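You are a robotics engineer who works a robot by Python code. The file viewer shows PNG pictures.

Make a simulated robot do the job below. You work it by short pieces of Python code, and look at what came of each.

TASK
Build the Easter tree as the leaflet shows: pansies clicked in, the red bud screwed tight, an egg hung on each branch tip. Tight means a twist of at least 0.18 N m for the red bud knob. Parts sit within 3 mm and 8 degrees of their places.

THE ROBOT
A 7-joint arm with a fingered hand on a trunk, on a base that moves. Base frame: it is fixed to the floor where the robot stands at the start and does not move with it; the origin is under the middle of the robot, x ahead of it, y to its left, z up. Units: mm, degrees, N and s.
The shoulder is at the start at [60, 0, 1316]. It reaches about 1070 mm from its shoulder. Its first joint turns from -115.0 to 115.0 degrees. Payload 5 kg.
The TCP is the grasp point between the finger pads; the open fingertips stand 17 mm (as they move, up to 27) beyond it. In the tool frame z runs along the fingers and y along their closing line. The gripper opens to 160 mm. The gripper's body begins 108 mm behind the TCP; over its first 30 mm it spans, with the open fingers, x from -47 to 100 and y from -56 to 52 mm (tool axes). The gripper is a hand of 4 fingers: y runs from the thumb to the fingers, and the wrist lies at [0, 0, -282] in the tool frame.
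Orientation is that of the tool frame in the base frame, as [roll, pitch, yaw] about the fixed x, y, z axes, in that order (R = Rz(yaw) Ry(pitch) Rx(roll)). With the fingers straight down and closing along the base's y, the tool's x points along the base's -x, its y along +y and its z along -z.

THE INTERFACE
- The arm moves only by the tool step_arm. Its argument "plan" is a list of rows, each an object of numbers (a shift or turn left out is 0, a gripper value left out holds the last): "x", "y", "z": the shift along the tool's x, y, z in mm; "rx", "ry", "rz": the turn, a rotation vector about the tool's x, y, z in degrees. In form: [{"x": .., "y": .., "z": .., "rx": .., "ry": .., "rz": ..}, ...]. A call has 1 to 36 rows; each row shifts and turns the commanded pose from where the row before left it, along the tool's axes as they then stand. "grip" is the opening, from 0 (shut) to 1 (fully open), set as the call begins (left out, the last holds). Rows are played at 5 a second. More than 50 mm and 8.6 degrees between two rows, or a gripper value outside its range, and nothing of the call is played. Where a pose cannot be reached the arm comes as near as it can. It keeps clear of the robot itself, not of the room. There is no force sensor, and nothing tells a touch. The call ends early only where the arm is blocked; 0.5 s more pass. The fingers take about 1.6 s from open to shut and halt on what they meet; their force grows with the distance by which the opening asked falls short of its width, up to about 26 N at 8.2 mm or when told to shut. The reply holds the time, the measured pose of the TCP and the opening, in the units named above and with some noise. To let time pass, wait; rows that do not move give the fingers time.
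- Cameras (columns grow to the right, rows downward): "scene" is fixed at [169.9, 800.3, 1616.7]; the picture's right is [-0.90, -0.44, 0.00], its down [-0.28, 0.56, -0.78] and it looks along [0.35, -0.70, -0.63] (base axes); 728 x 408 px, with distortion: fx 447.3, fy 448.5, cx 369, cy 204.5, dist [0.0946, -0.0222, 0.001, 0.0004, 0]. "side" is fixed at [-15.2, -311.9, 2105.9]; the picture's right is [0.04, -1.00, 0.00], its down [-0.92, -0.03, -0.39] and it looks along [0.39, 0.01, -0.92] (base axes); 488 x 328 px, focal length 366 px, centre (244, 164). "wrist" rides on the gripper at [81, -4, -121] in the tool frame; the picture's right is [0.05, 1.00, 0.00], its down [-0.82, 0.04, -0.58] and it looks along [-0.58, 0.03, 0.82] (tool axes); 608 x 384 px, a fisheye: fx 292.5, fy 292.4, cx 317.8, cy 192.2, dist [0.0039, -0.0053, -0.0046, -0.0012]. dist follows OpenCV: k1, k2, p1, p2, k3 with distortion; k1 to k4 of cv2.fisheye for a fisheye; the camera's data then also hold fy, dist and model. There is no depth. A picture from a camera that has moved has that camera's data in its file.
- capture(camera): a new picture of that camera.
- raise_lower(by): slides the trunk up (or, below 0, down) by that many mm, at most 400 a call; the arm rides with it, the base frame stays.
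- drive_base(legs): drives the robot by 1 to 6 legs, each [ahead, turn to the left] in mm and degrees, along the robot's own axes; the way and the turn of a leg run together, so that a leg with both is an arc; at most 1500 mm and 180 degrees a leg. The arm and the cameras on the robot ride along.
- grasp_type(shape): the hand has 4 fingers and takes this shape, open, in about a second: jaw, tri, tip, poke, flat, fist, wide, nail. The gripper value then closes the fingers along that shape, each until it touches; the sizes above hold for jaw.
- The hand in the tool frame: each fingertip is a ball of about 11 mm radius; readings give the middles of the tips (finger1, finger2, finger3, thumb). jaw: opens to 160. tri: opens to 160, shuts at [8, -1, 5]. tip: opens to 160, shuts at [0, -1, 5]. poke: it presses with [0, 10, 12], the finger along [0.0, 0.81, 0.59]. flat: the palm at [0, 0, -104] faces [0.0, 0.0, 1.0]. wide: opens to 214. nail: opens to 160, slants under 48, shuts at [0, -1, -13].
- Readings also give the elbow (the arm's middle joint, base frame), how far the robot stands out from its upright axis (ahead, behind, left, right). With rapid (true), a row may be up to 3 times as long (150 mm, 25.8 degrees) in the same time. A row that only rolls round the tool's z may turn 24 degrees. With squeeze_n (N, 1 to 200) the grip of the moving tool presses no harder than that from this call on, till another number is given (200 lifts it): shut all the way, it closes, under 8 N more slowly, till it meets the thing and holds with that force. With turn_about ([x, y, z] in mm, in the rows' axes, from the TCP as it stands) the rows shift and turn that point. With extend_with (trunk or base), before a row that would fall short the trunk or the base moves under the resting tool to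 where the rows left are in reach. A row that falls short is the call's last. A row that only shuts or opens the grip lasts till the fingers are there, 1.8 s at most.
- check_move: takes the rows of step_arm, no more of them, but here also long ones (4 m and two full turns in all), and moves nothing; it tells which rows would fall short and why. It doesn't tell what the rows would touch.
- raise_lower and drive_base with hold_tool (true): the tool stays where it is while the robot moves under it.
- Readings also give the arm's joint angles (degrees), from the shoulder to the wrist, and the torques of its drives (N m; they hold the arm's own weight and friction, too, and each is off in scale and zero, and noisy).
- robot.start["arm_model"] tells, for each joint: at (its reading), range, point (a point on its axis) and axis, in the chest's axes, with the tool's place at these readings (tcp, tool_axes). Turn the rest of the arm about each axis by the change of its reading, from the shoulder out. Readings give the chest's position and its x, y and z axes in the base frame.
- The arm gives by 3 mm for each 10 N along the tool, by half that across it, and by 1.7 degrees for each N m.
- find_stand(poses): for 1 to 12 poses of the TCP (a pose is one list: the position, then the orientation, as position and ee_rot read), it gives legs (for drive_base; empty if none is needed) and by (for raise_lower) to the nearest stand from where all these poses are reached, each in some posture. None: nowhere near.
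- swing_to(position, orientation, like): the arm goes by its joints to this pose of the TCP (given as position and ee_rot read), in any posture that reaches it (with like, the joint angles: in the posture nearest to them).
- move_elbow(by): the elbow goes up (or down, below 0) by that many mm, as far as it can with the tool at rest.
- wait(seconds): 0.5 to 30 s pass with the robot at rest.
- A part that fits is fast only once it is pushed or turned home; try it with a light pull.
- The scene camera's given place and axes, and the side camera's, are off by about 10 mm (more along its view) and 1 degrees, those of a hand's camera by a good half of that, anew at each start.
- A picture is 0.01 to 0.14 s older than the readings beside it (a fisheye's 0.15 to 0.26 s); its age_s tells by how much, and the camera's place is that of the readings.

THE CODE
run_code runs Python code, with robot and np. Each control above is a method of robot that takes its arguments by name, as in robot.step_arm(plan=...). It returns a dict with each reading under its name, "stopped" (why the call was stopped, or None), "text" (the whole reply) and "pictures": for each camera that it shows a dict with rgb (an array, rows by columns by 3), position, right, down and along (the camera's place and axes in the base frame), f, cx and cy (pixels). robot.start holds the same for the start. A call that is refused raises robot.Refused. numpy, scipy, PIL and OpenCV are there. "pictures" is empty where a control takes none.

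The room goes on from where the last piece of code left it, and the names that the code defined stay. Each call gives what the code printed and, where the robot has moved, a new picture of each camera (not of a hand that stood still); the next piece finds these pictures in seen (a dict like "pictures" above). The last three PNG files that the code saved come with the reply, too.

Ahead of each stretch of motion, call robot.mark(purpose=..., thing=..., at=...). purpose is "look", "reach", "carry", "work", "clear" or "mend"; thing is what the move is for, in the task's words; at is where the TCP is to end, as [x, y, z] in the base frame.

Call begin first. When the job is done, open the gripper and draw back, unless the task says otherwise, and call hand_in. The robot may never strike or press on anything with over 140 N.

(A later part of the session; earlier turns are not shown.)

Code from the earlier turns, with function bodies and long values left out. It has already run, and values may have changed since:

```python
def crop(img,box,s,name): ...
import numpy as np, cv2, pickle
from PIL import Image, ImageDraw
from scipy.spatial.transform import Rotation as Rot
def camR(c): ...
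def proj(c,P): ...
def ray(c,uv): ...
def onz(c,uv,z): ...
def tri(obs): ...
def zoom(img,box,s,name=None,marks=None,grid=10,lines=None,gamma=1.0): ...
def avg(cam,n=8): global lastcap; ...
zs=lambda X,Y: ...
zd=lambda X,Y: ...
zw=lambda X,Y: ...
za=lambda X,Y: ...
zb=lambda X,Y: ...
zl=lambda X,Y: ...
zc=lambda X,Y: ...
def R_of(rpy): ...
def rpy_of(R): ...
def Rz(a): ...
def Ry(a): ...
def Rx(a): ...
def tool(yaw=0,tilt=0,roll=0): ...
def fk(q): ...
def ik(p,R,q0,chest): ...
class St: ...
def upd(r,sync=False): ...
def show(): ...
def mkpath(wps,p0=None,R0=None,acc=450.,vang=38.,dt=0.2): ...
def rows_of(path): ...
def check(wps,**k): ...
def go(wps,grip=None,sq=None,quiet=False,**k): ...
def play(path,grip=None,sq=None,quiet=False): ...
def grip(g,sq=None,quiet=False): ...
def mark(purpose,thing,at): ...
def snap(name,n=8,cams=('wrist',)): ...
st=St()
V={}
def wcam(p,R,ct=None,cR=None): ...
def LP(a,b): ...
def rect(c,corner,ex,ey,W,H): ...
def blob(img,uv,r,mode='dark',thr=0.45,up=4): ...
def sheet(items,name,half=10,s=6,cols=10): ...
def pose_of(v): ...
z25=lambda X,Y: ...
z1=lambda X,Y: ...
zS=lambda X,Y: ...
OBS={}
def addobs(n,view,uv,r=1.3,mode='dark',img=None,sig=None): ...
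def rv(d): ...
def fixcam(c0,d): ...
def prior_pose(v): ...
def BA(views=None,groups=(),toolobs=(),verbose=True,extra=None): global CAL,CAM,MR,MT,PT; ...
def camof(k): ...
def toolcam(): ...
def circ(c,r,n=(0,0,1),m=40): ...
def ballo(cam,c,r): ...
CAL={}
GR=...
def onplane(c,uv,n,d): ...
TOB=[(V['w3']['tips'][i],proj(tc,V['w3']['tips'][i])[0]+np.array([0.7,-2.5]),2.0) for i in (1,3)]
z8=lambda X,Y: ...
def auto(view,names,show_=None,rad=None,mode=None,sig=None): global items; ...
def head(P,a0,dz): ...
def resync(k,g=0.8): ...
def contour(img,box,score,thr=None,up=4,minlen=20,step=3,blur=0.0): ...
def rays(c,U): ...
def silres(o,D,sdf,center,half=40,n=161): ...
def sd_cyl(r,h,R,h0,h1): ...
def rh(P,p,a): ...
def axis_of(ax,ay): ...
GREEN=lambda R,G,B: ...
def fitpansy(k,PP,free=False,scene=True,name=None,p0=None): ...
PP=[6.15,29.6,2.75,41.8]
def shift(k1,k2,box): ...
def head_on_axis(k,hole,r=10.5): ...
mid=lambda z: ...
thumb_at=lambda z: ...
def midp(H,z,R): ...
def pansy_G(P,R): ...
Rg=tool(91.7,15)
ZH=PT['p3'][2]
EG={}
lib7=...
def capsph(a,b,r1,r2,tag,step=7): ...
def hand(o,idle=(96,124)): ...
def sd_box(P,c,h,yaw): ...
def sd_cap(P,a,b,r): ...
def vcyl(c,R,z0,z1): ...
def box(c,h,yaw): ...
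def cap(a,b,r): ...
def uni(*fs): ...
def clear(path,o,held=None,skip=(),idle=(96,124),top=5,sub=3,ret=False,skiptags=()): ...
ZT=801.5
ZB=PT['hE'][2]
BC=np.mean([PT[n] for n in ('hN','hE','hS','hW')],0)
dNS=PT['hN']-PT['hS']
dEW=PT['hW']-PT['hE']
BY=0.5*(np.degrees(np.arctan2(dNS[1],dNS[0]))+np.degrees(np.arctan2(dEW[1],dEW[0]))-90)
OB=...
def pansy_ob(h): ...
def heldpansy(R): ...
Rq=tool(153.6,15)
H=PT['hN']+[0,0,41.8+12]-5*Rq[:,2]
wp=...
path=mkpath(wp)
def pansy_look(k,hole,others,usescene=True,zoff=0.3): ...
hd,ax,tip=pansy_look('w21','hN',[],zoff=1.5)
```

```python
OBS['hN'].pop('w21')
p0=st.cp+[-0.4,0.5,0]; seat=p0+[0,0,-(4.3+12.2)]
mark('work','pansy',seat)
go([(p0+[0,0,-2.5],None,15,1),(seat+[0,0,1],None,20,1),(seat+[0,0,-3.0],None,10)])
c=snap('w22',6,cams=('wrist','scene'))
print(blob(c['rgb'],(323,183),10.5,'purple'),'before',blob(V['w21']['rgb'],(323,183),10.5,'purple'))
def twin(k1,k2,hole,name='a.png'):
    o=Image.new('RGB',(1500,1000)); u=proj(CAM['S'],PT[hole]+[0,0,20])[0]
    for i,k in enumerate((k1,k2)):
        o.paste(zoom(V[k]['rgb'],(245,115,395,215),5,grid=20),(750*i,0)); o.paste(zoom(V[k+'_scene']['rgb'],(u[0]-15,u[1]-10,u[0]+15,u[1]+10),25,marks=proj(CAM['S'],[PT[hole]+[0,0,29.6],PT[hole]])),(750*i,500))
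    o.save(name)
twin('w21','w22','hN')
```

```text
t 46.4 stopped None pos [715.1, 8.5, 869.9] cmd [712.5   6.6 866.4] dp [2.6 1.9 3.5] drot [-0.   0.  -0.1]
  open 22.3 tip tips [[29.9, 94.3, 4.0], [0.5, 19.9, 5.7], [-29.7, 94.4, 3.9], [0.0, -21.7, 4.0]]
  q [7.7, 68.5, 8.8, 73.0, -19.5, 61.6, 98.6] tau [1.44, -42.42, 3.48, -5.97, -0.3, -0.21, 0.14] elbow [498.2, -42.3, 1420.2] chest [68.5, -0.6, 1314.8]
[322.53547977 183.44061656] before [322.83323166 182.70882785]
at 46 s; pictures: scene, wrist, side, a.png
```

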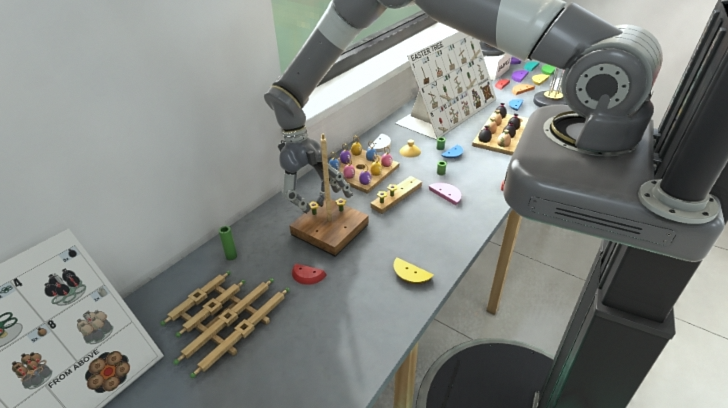

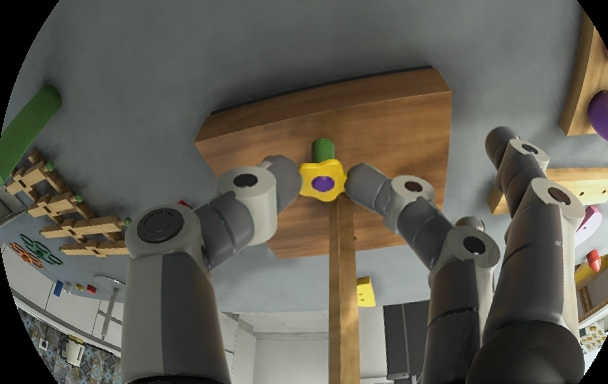

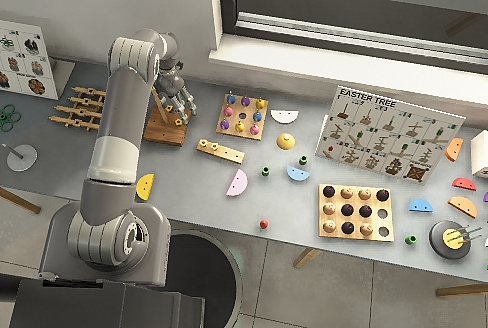

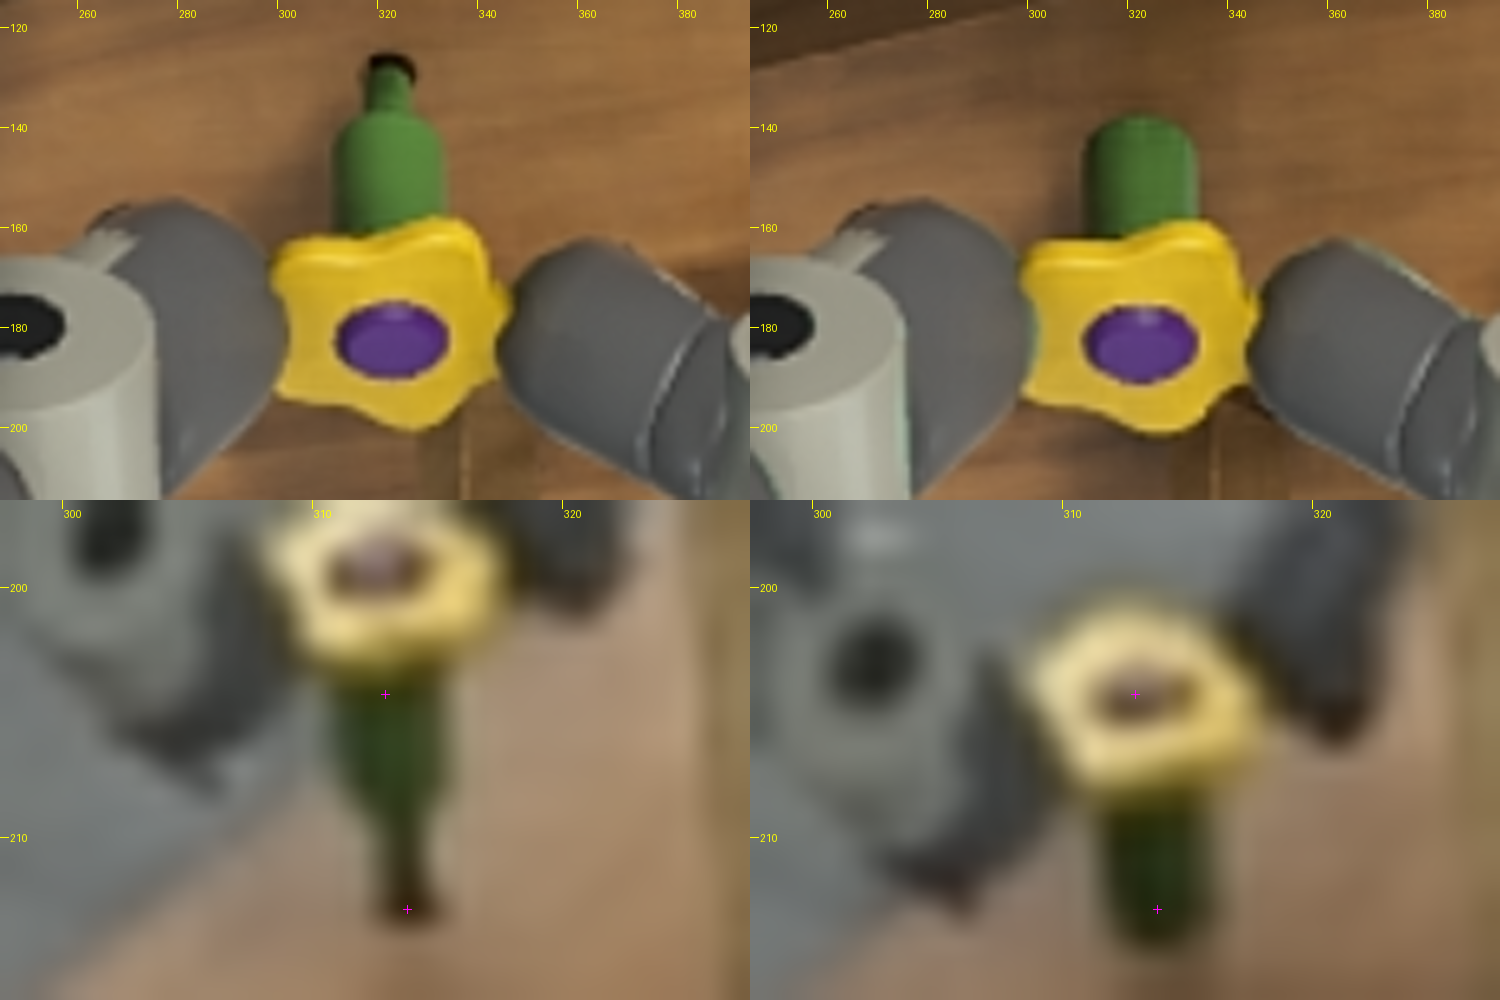

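```python
go([(seat+[0,0,4.5],None,12)],sq=2)
c=snap('w23',6,cams=('wrist','scene'))
print(blob(c['rgb'],(323,180),10.5,'purple'))
twin('w22','w23','hN')
```

```text
t 47.7 stopped None pos [713.7, 7.5, 873.3] cmd [712.5   6.6 873.9] dp [ 1.2  0.9 -0.6] drot [-0.09  0.04 -0.07]
  open 21.4 tip tips [[30.7, 108.9, -3.3], [-0.2, 22.1, 5.6], [-30.0, 108.9, -2.3], [0.1, -23.4, 4.1]]
  q [7.7, 67.9, 8.7, 73.5, -19.5, 61.6, 98.6] tau [1.95, -48.15, 4.8, -6.79, 0.03, 0.89, 0.0] elbow [500.4, -40.7, 1426.1] chest [69.3, -0.2, 1314.4]
[321.65675146 178.8407497 ]
at 48 s; pictures: scene, wrist, side, a.png
```

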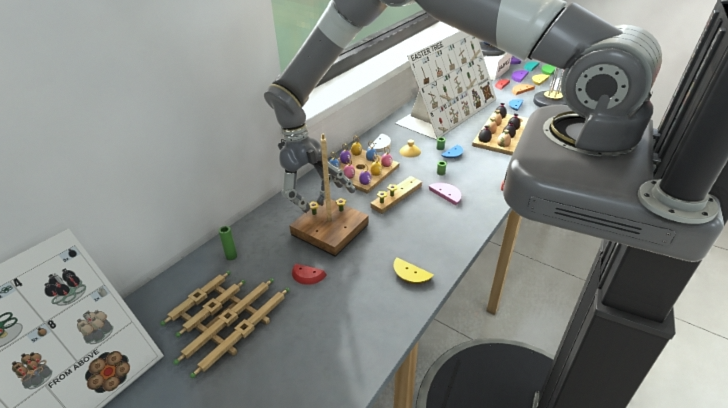

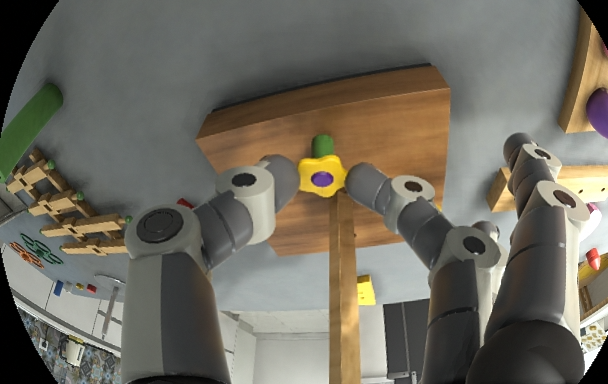

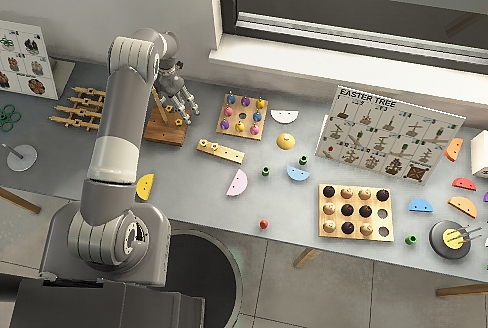

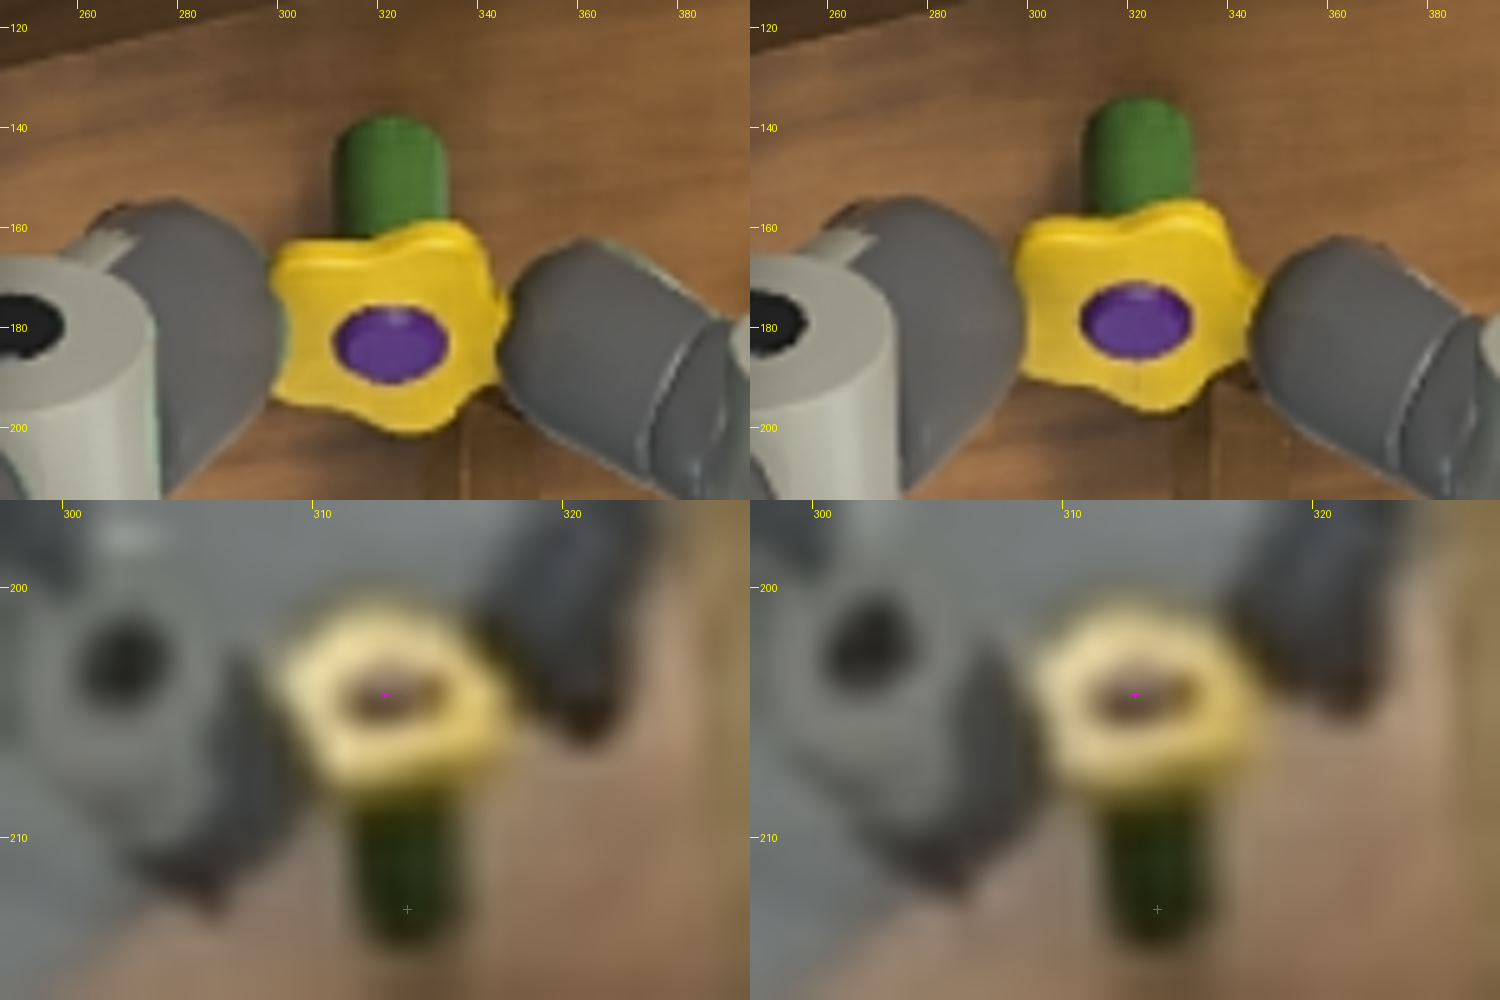

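```python
grip(0.19,quiet=True)
go([(seat+[0.8,0.6,-3.0],None,25)],quiet=True)
grip(0.0,sq=2.5)
a=snap('w24',6,cams=('wrist','scene'))
go([(st.cp+[0,0,3.0],None,10)])
b=snap('w25',6,cams=('wrist','scene'))
for k in ('w24','w25'): print(blob(V[k]['rgb'],(323,185),10.5,'purple'))
print(shift('w24','w25',(400,60,455,110)))
twin('w24','w25','hN')
```

```text
t 50.8 stopped None pos [714.6, 8.1, 865.3] cmd [713.3   7.2 866.4] dp [ 1.3  0.9 -1.1] drot [-0.09  0.04 -0.07]
  open 21.1 tip tips [[29.7, 116.8, -9.3], [-0.3, 22.0, 6.5], [-29.5, 116.9, -6.6], [-0.4, -24.2, 4.3]]
  q [7.6, 68.9, 8.6, 72.8, -19.3, 61.3, 98.6] tau [1.89, -48.63, 4.79, -6.7, 0.13, 0.77, 0.09] elbow [501.8, -40.7, 1418.1] chest [69.2, -0.2, 1314.4]
t 51.6 stopped None pos [715.1, 7.7, 866.6] cmd [713.3   7.2 869.4] dp [ 1.8  0.5 -2.8] drot [-0.09  0.04 -0.07]
  open 20.7 tip tips [[30.5, 113.9, -6.4], [0.0, 22.7, 7.0], [-29.7, 114.1, -5.5], [-1.1, -23.9, 4.8]]
  q [7.6, 68.7, 8.6, 72.9, -19.3, 61.4, 98.6] tau [1.6, -50.66, 5.14, -7.05, 0.16, 0.93, 0.04] elbow [502.9, -45.2, 1418.5] chest [69.4, -0.2, 1314.4]
[323.27424828 190.25849097]
[322.77115555 188.73496854]
[-0.89 -0.93]
at 52 s; pictures: scene, wrist, side, a.png
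```

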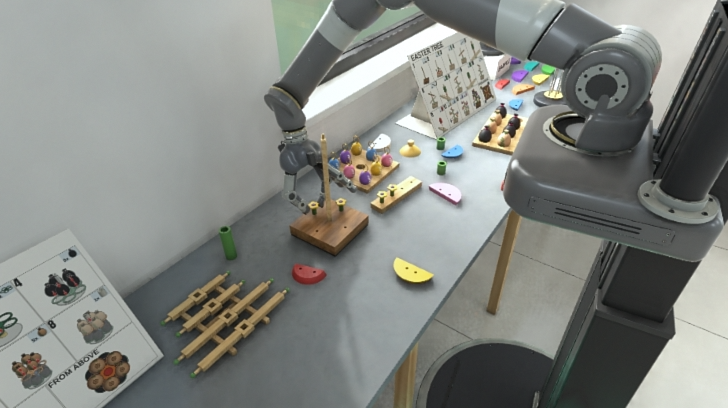

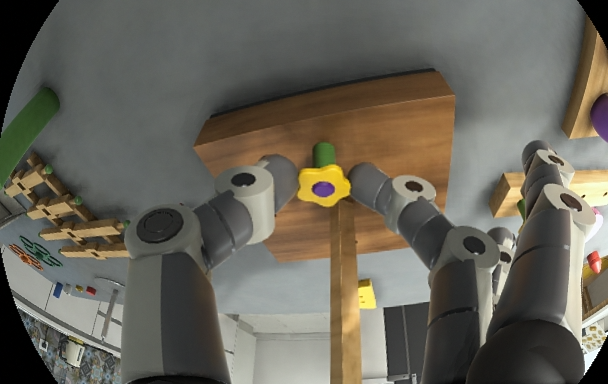

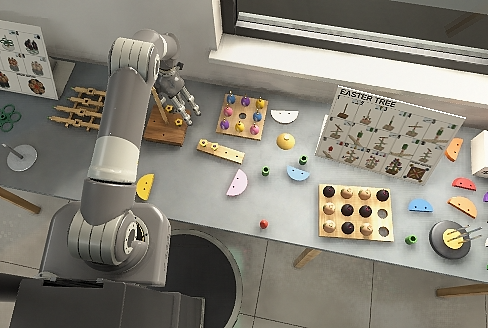

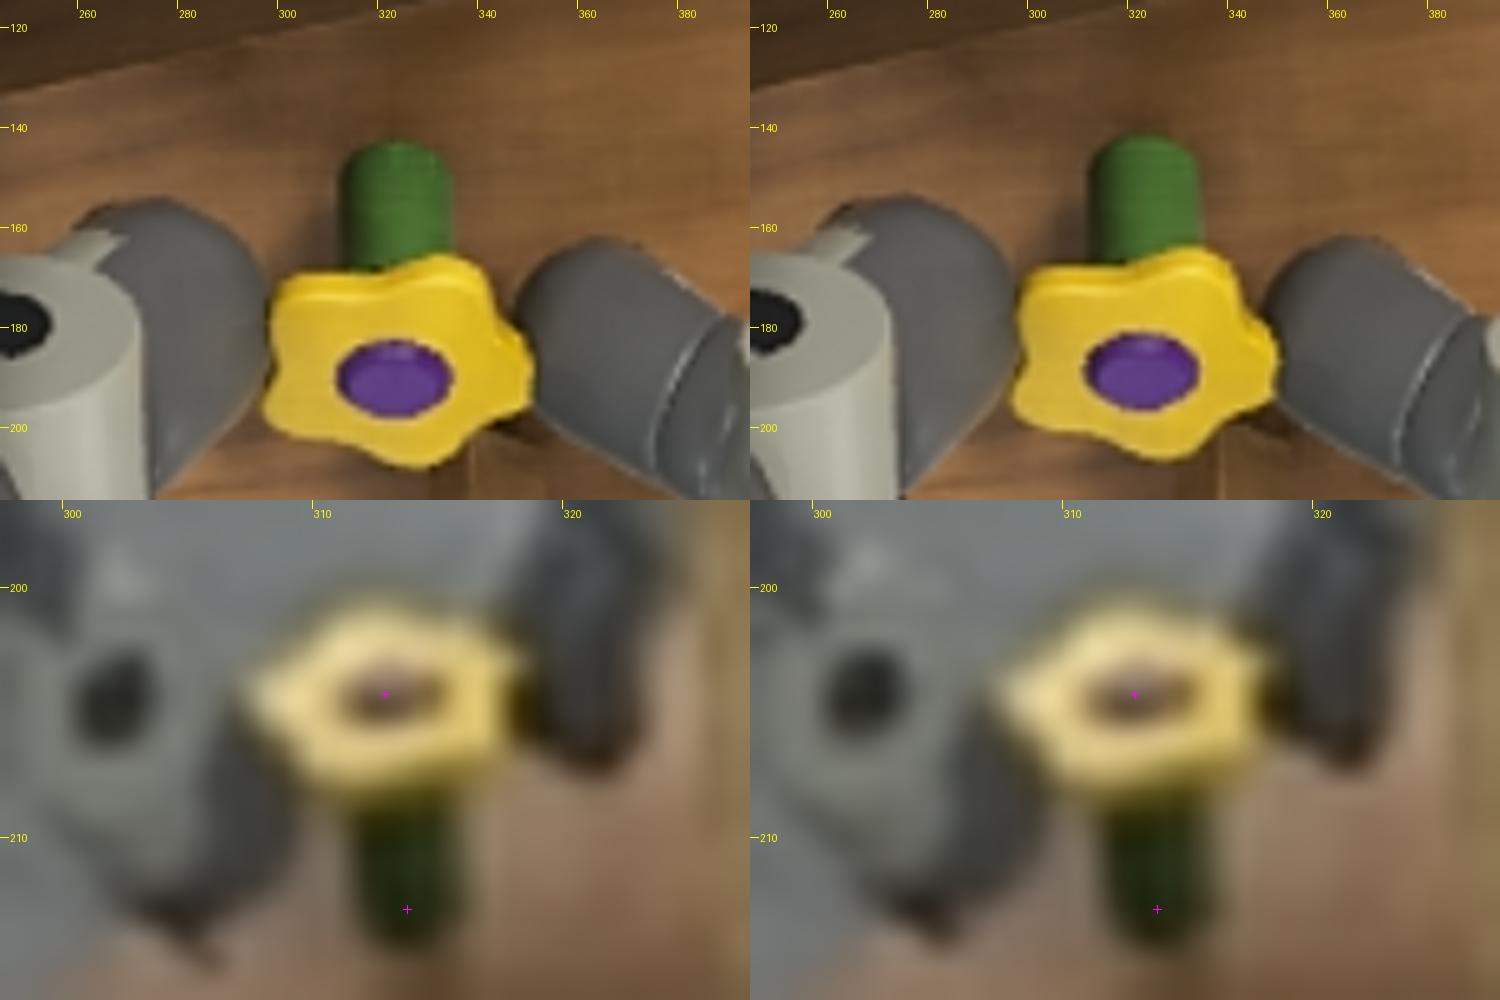

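```python
pansy_ob('hN')
Rg=tool(271.7,15); G=pansy_G(PT['p1']+[-0.6,0,0],Rg)
p0=st.cp.copy()
wp=[(p0+[2,-2,45],None,120,25),(np.array([715,-110,945.]),tool(195,15),220,60),(G+[5,-5,60],tool(265,15),220,25),(G+[0,0,22],Rg,120)]
path=mkpath(wp); clear(path,42,top=8,idle=(124,)); check(wp)
clear(mkpath([(G,Rg,60)],p0=G+[0,0,22],R0=Rg),42,top=6,skip=('p1',))
```

```text
clear [(5.0, 'panhN', 'ttip', np.float64(0.0)), (8.8, 'stem', 'cam', np.float64(0.74)), (12.1, 'panhE', 'fd', np.float64(0.0)), (15.5, 'p1', 'ftip', np.float64(1.0)), (17.1, 'base', 'ttip', np.float64(0.0)), (26.1, 'p2', 'ttip', np.float64(1.0)), (34.8, 'wall', 'cam', np.float64(0.32)), (40.6, 'rack', 'ttip', np.float64(1.0))]
19 rows: every row is in reach
fingertips at the last pose, as now bent (base frame): [[690.0, -101.0, 871.0], [600.0, -135.0, 866.0], [692.0, -158.0, 887.0], [553.0, -136.0, 868.0]]
clear [(19.2, 'rack', 'ttip', np.float64(1.0)), (19.3, 'p2', 'ttip', np.float64(1.0)), (27.3, 'egg_purpF', 'idle-30', np.float64(1.0)), (27.9, 'base', 'idle30', np.float64(1.0)), (28.3, 'table', 'idle30', np.float64(1.0)), (31.6, 'panhE', 'idle30', np.float64(1.0))]
at 52 s; pictures: scene, wrist, side
```

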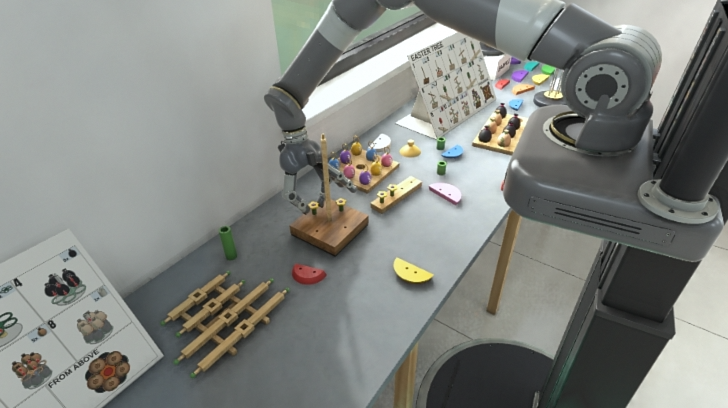

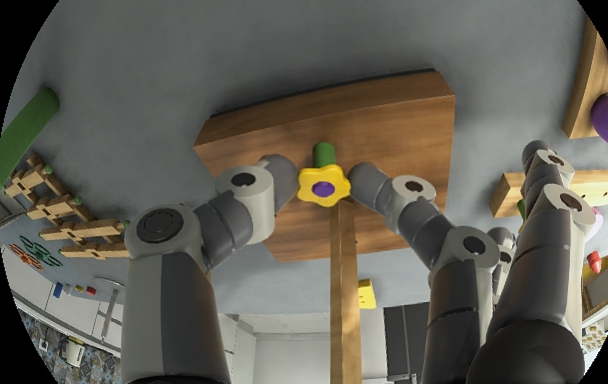

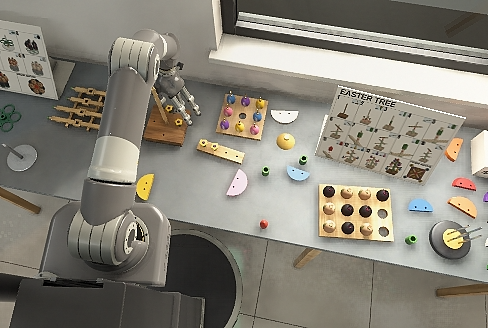

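```python
wp=[(p0+[2,-2,50],None,120,25),(np.array([680,-125,955.]),tool(185,12),220,60),(np.array([580,-185,940.]),tool(250,12),220,45),(G+[0,-5,48],Rg,200,15),(G+[0,0,22],Rg,120)]
path=mkpath(wp); cl=clear(path,42,top=8,idle=(124,),ret=True); print(cl[:7]); 
if dict((c[1],c[0]) for c in cl)['stem']>18:
    mark('clear','pansy',p0+[0,0,50]); grip(0.27,sq=14,quiet=True)
    mark('reach','pansy',G); go(wp)
    c=snap('w26',8); cm=camof('w26'); uv=blob(c['rgb'],proj(cm,PT['p1'])[0],9.5,'purple'); P=onz(cm,uv,ZH); print(P.round(2),PT['p1'].round(2))
    zoom(c['rgb'],(0,0,608,300),2.5,'a.png',grid=20,marks=np.r_[[uv],proj(cm,[PT[n] for n in ('pk1','pk2','bl1','bl2','s1','s2','wh1','wh2','p2')])])
```

```text
[(5.0, 'panhN', 'ttip', np.float64(0.0)), (12.1, 'panhE', 'fd', np.float64(0.0)), (15.5, 'p1', 'ftip', np.float64(1.0)), (17.1, 'base', 'ttip', np.float64(0.0)), (23.6, 'stem', 'palm', np.float64(0.0)), (26.1, 'p2', 'ttip', np.float64(1.0)), (40.6, 'rack', 'ttip', np.float64(1.0))]
t 57.8 stopped None pos [575.7, -134.1, 873.2] cmd [ 576.  -134.6  873.4] dp [-0.3  0.5 -0.2] drot [-0.01  0.19 -0.25]
  open 43.9 tip tips [[30.5, 124.0, -15.1], [-0.4, 32.4, 6.3], [-30.2, 125.2, -15.1], [-0.3, -34.1, 4.5]]
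  q [10.8, 52.3, 3.2, 115.6, -67.5, 22.8, 43.8] tau [1.46, -37.08, 2.28, -3.4, -0.14, 0.3, 0.1] elbow [453.9, -57.5, 1519.4] chest [68.9, 1.4, 1316.6]
[ 575.15 -135.15  846.84] [ 576.4  -135.86  846.92]
at 58 s; pictures: scene, wrist, side, a.png
```

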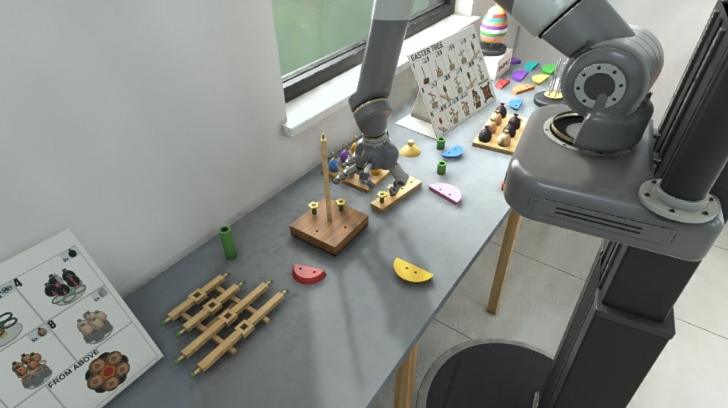

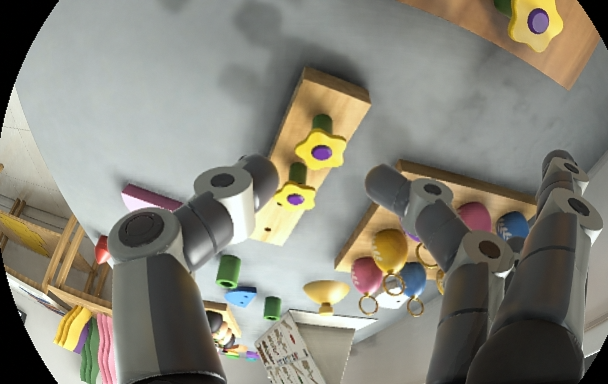

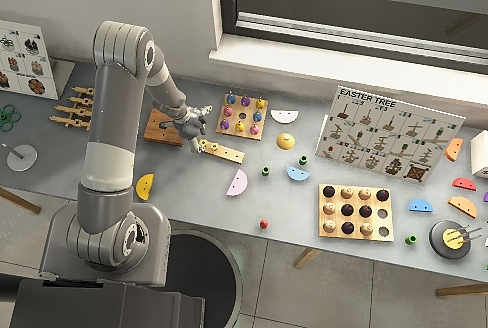

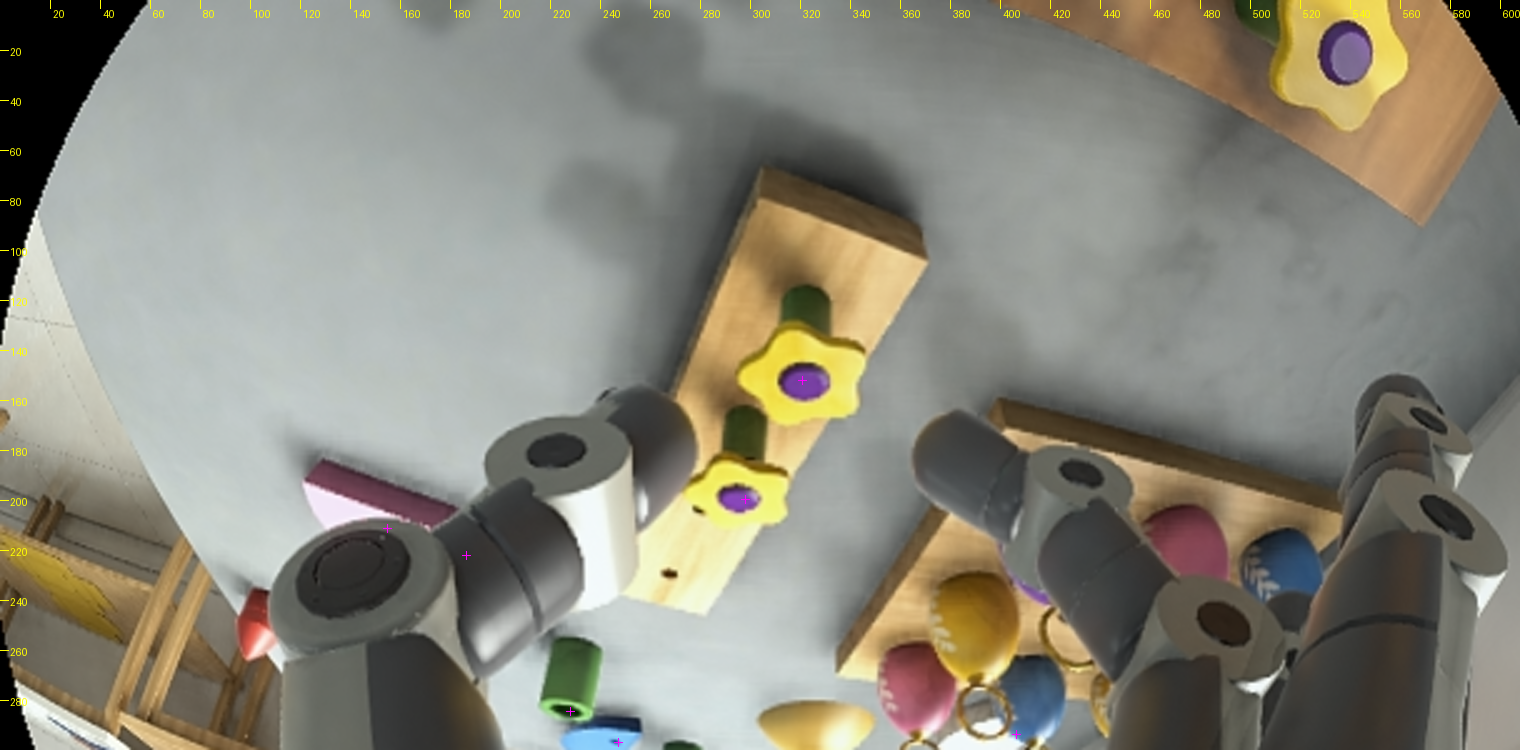

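```python
auto('w26',['s1','bl1']); BA(groups=GR,toolobs=TOB,verbose=False); resync('w26',1.0)
ZH=PT['p3'][2]; uv=blob(V['w26']['rgb'],(321.5,152.5),9.5,'purple'); P=onz(CAM['w26'],uv,ZH); print(uv,P.round(2))
G=pansy_G(P,Rg)
go([(G,Rg,60)],quiet=True); grip(0.0,sq=14)
c=snap('w27',4); print(blob(c['rgb'],(321,184),10.5,'purple'))
zoom(c['rgb'],(240,120,400,230),6,'b.png',grid=20)
del OB['p1']
Rq=tool(261.6,15); H=PT['hW']+[0,0,41.8+12]-5*Rq[:,2]
wp=[(st.cp+[0,0,20],None,60,3),(st.cp+[0,0,62],None,150,30),(np.array([495,-55,925.]),tool(272,15),220,50),(np.array([505,105,925.]),tool(275,15),220,70),(H+[-8,14,25],Rq,200,22),(H,Rq,100)]
path=mkpath(wp); clear(path,22,heldpansy(Rg),skip=('rack','table'),top=7,idle=(94,112)); check(wp)
```

```text
cost 52.2 n 222 mount [  80.37   -6.61 -120.68] [ 0.31  0.53 -0.67] sd [0.46 0.5  0.9  0.08 0.06 0.06]
[320.85211433 151.98632603] [ 576.18 -135.71  846.88]
t 60.5 stopped None pos [576.4, -132.7, 851.5] cmd [ 576.3 -134.4  851.4] dp [0.1 1.7 0.1] drot [-0.19 -0.29 -0.22]
  open 23.4 tip tips [[29.6, 112.8, -5.1], [-0.1, 19.9, 6.3], [-29.9, 113.6, -4.6], [0.0, -25.2, 3.8]]
  q [7.9, 55.5, 0.0, 114.4, -69.3, 19.2, 49.1] tau [1.73, -38.56, 2.26, -2.94, -0.12, 0.35, 0.07] elbow [468.6, -43.3, 1502.1] chest [68.9, 1.3, 1316.6]
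[317.35847997 184.40647779]
clear [(10.9, 'base', 'held', np.float64(1.0)), (15.2, 'p2', 'held', np.float64(0.0)), (25.6, 'stem', 'idle-30', np.float64(0.56)), (26.5, 'egg_purpF', 'idle-30', np.float64(0.0)), (31.4, 'panhE', 'idle30', np.float64(0.0)), (34.6, 'panhN', 'idle-30', np.float64(1.0)), (36.1, 'tray', 'idle-30', np.float64(0.0))]
15 rows: every row is in reach
fingertips at the last pose, as now bent (base frame): [[784.0, 83.0, 891.0], [689.0, 65.0, 887.0], [777.0, 26.0, 906.0], [644.0, 72.0, 889.0]]
at 60 s; pictures: scene, wrist, side, b.png
```

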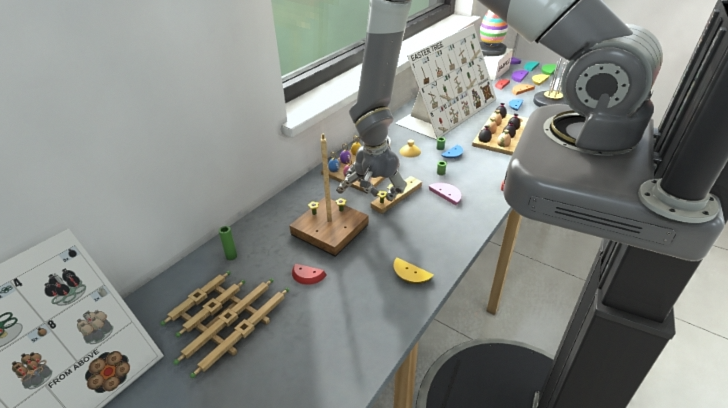

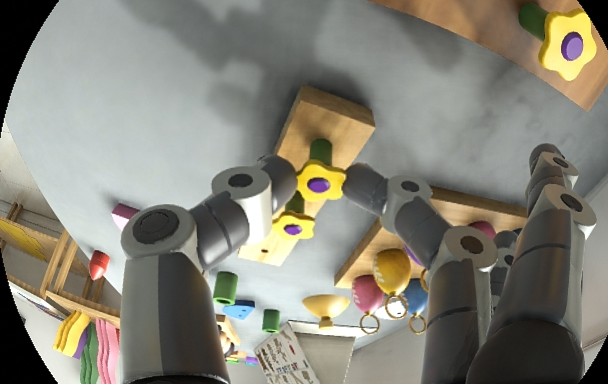

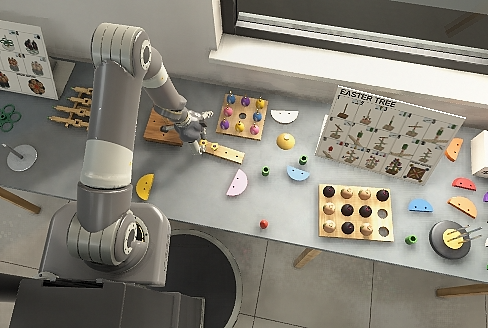

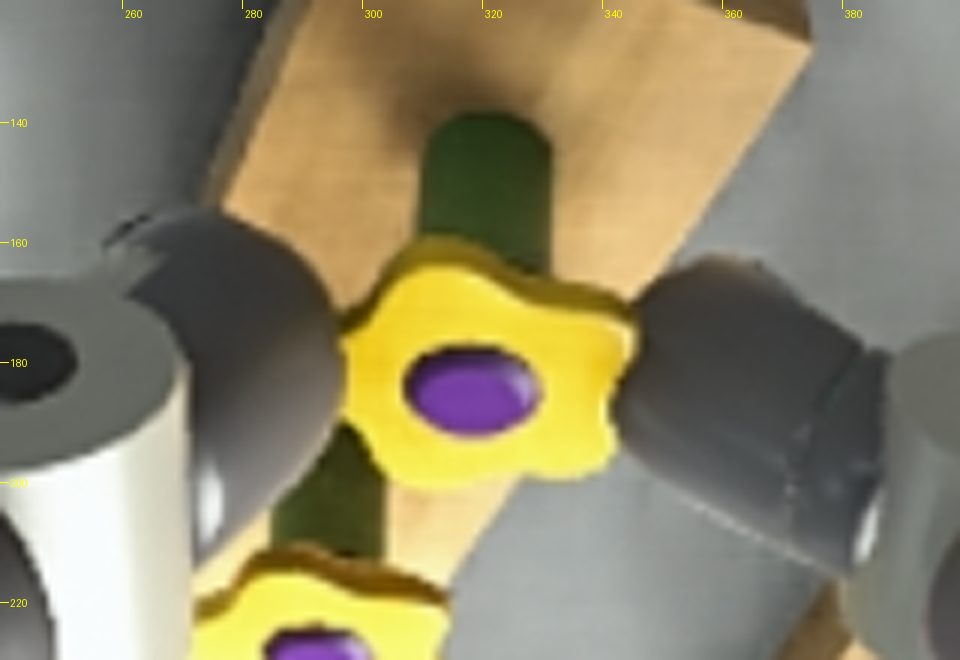

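```python
mark('carry','pansy',PT['hW']+[0,0,34])
go(wp)
hd,ax,tip=pansy_look('w28','hW',[],zoff=1.5,usescene=False)
```

```text
t 63.9 stopped None pos [668.2, 70.1, 892.5] cmd [669.3  68.8 894.1] dp [-1.1  1.3 -1.6] drot [ 0.3  -0.04  0.1 ]
  open 23.1 tip tips [[30.6, 94.3, 3.4], [-0.1, 19.9, 6.3], [-29.9, 98.6, 2.9], [0.6, -24.3, 3.7]]
  q [-2.9, 58.3, 14.9, 94.7, -55.0, 48.3, 42.8] tau [1.07, -44.5, 5.43, -5.47, -0.27, 0.3, 0.15] elbow [479.7, 29.2, 1487.5] chest [68.8, 1.3, 1316.1]
cost 52.6 n 224 mount [  80.45   -6.38 -120.82] [ 0.32  0.53 -0.65] sd [0.43 0.43 0.88 0.07 0.06 0.06]
w28 head [667.56  67.52 890.19] tilt [-2.4 -0.1] tip [669.33  67.57 848.43] head in tool [-0.84 -1.49  3.7 ] rms 0.4 q [ 6.15 29.6   2.75 41.8 ] scene res None
tip - hole [ 0.57  0.6  12.71] true-cmd [-0.07  0.27 -0.51]
at 64 s; pictures: scene, wrist, side, b.png, a.png, c.png
```

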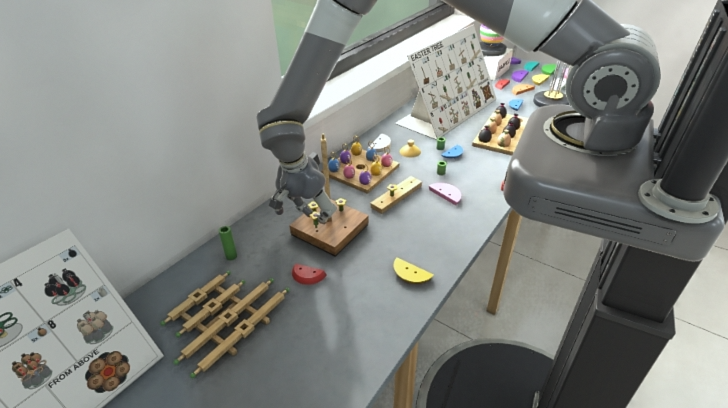

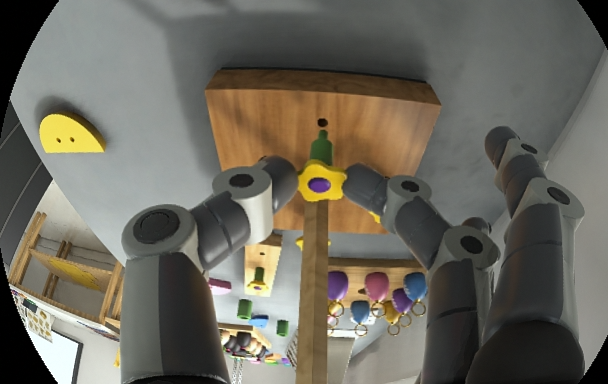

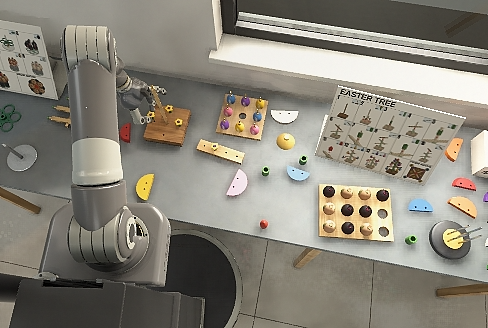

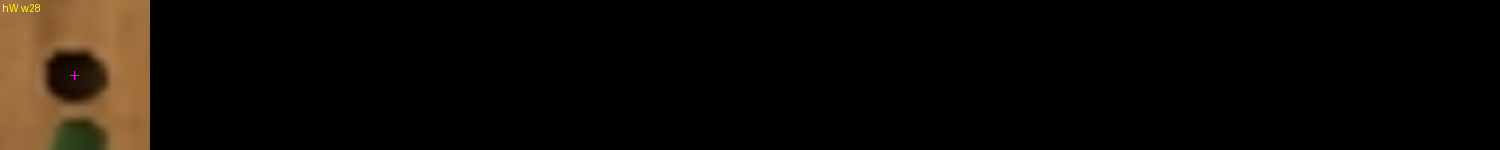

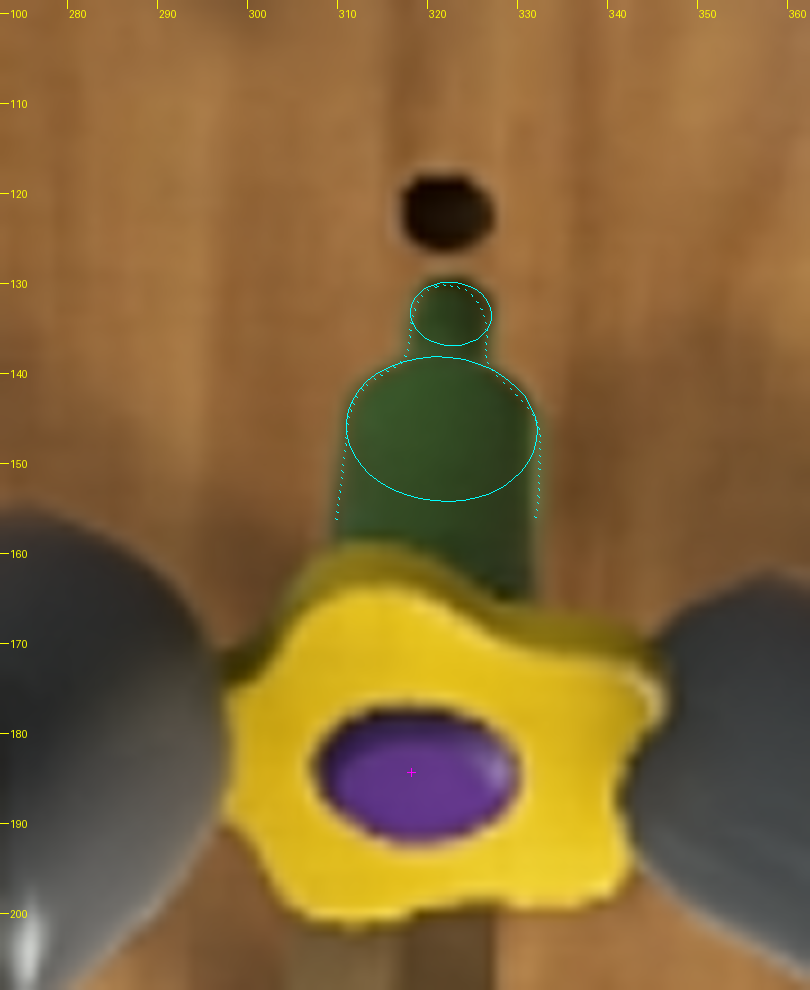

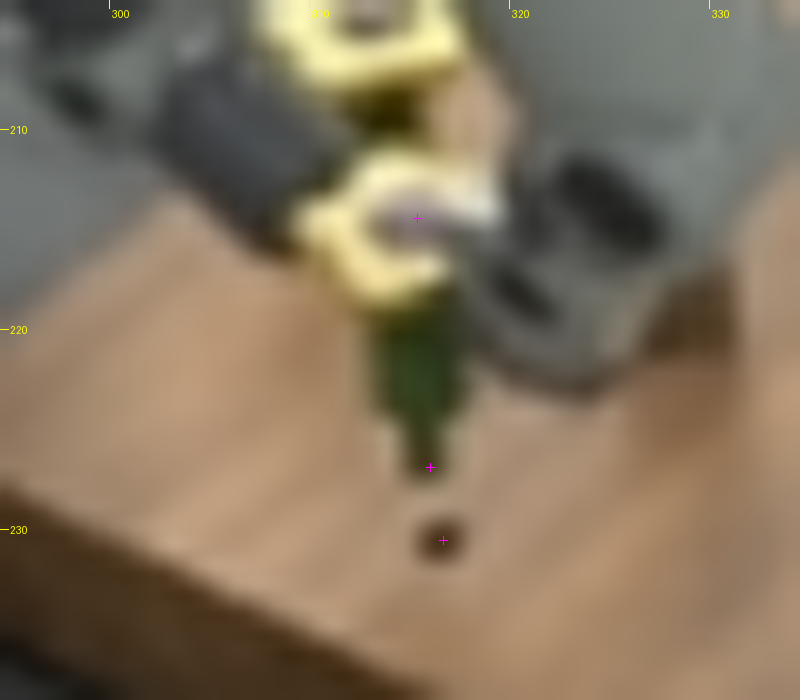

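```python
def align(ax,frac=1.0):
    w=np.cross(ax,[0,0,1.]); return Rot.from_rotvec(frac*w/max(np.linalg.norm(w),1e-9)*np.arcsin(min(1,np.linalg.norm(w)))).as_matrix()
def moved(pt,target,Q):
    # command that takes the held point pt to target while turning by Q
    return target+Q@(st.cp-pt),Q@st.cR
tip=tip+[0.15,0.4,0.3]
p1_,R1_=moved(tip,PT['hW']+[0,0,6.5],align(ax))
go([(p1_,R1_,40)])
hd,ax,tip=pansy_look('w29','hW',[],zoff=1.5,usescene=False)
```

```text
t 64.8 stopped None pos [671.5, 69.6, 886.2] cmd [670.6  67.8 887.5] dp [ 0.9  1.8 -1.3] drot [ 0.04 -0.48  0.28]
  open 23.1 tip tips [[30.6, 94.3, 3.4], [-0.1, 19.9, 6.3], [-29.9, 98.6, 2.9], [0.6, -24.3, 3.7]]
  q [-2.4, 60.3, 15.4, 91.7, -54.2, 51.5, 39.0] tau [1.54, -44.53, 5.23, -5.33, -0.16, 0.28, 0.15] elbow [482.0, 28.0, 1475.1] chest [69.0, 1.4, 1316.1]
cost 54.0 n 226 mount [  80.56   -6.43 -120.88] [ 0.32  0.52 -0.64] sd [0.42 0.42 0.88 0.07 0.06 0.06]
w29 head [668.97  66.63 882.75] tilt [-0.2 -0.2] tip [669.15  66.77 840.95] head in tool [-0.96 -1.53  3.93] rms 0.47 q [ 6.15 29.6   2.75 41.8 ] scene res None
tip - hole [0.12 0.19 5.12] true-cmd [ 0.34  0.5  -1.29]
at 65 s; pictures: scene, wrist, side, b.png, a.png, c.png
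```

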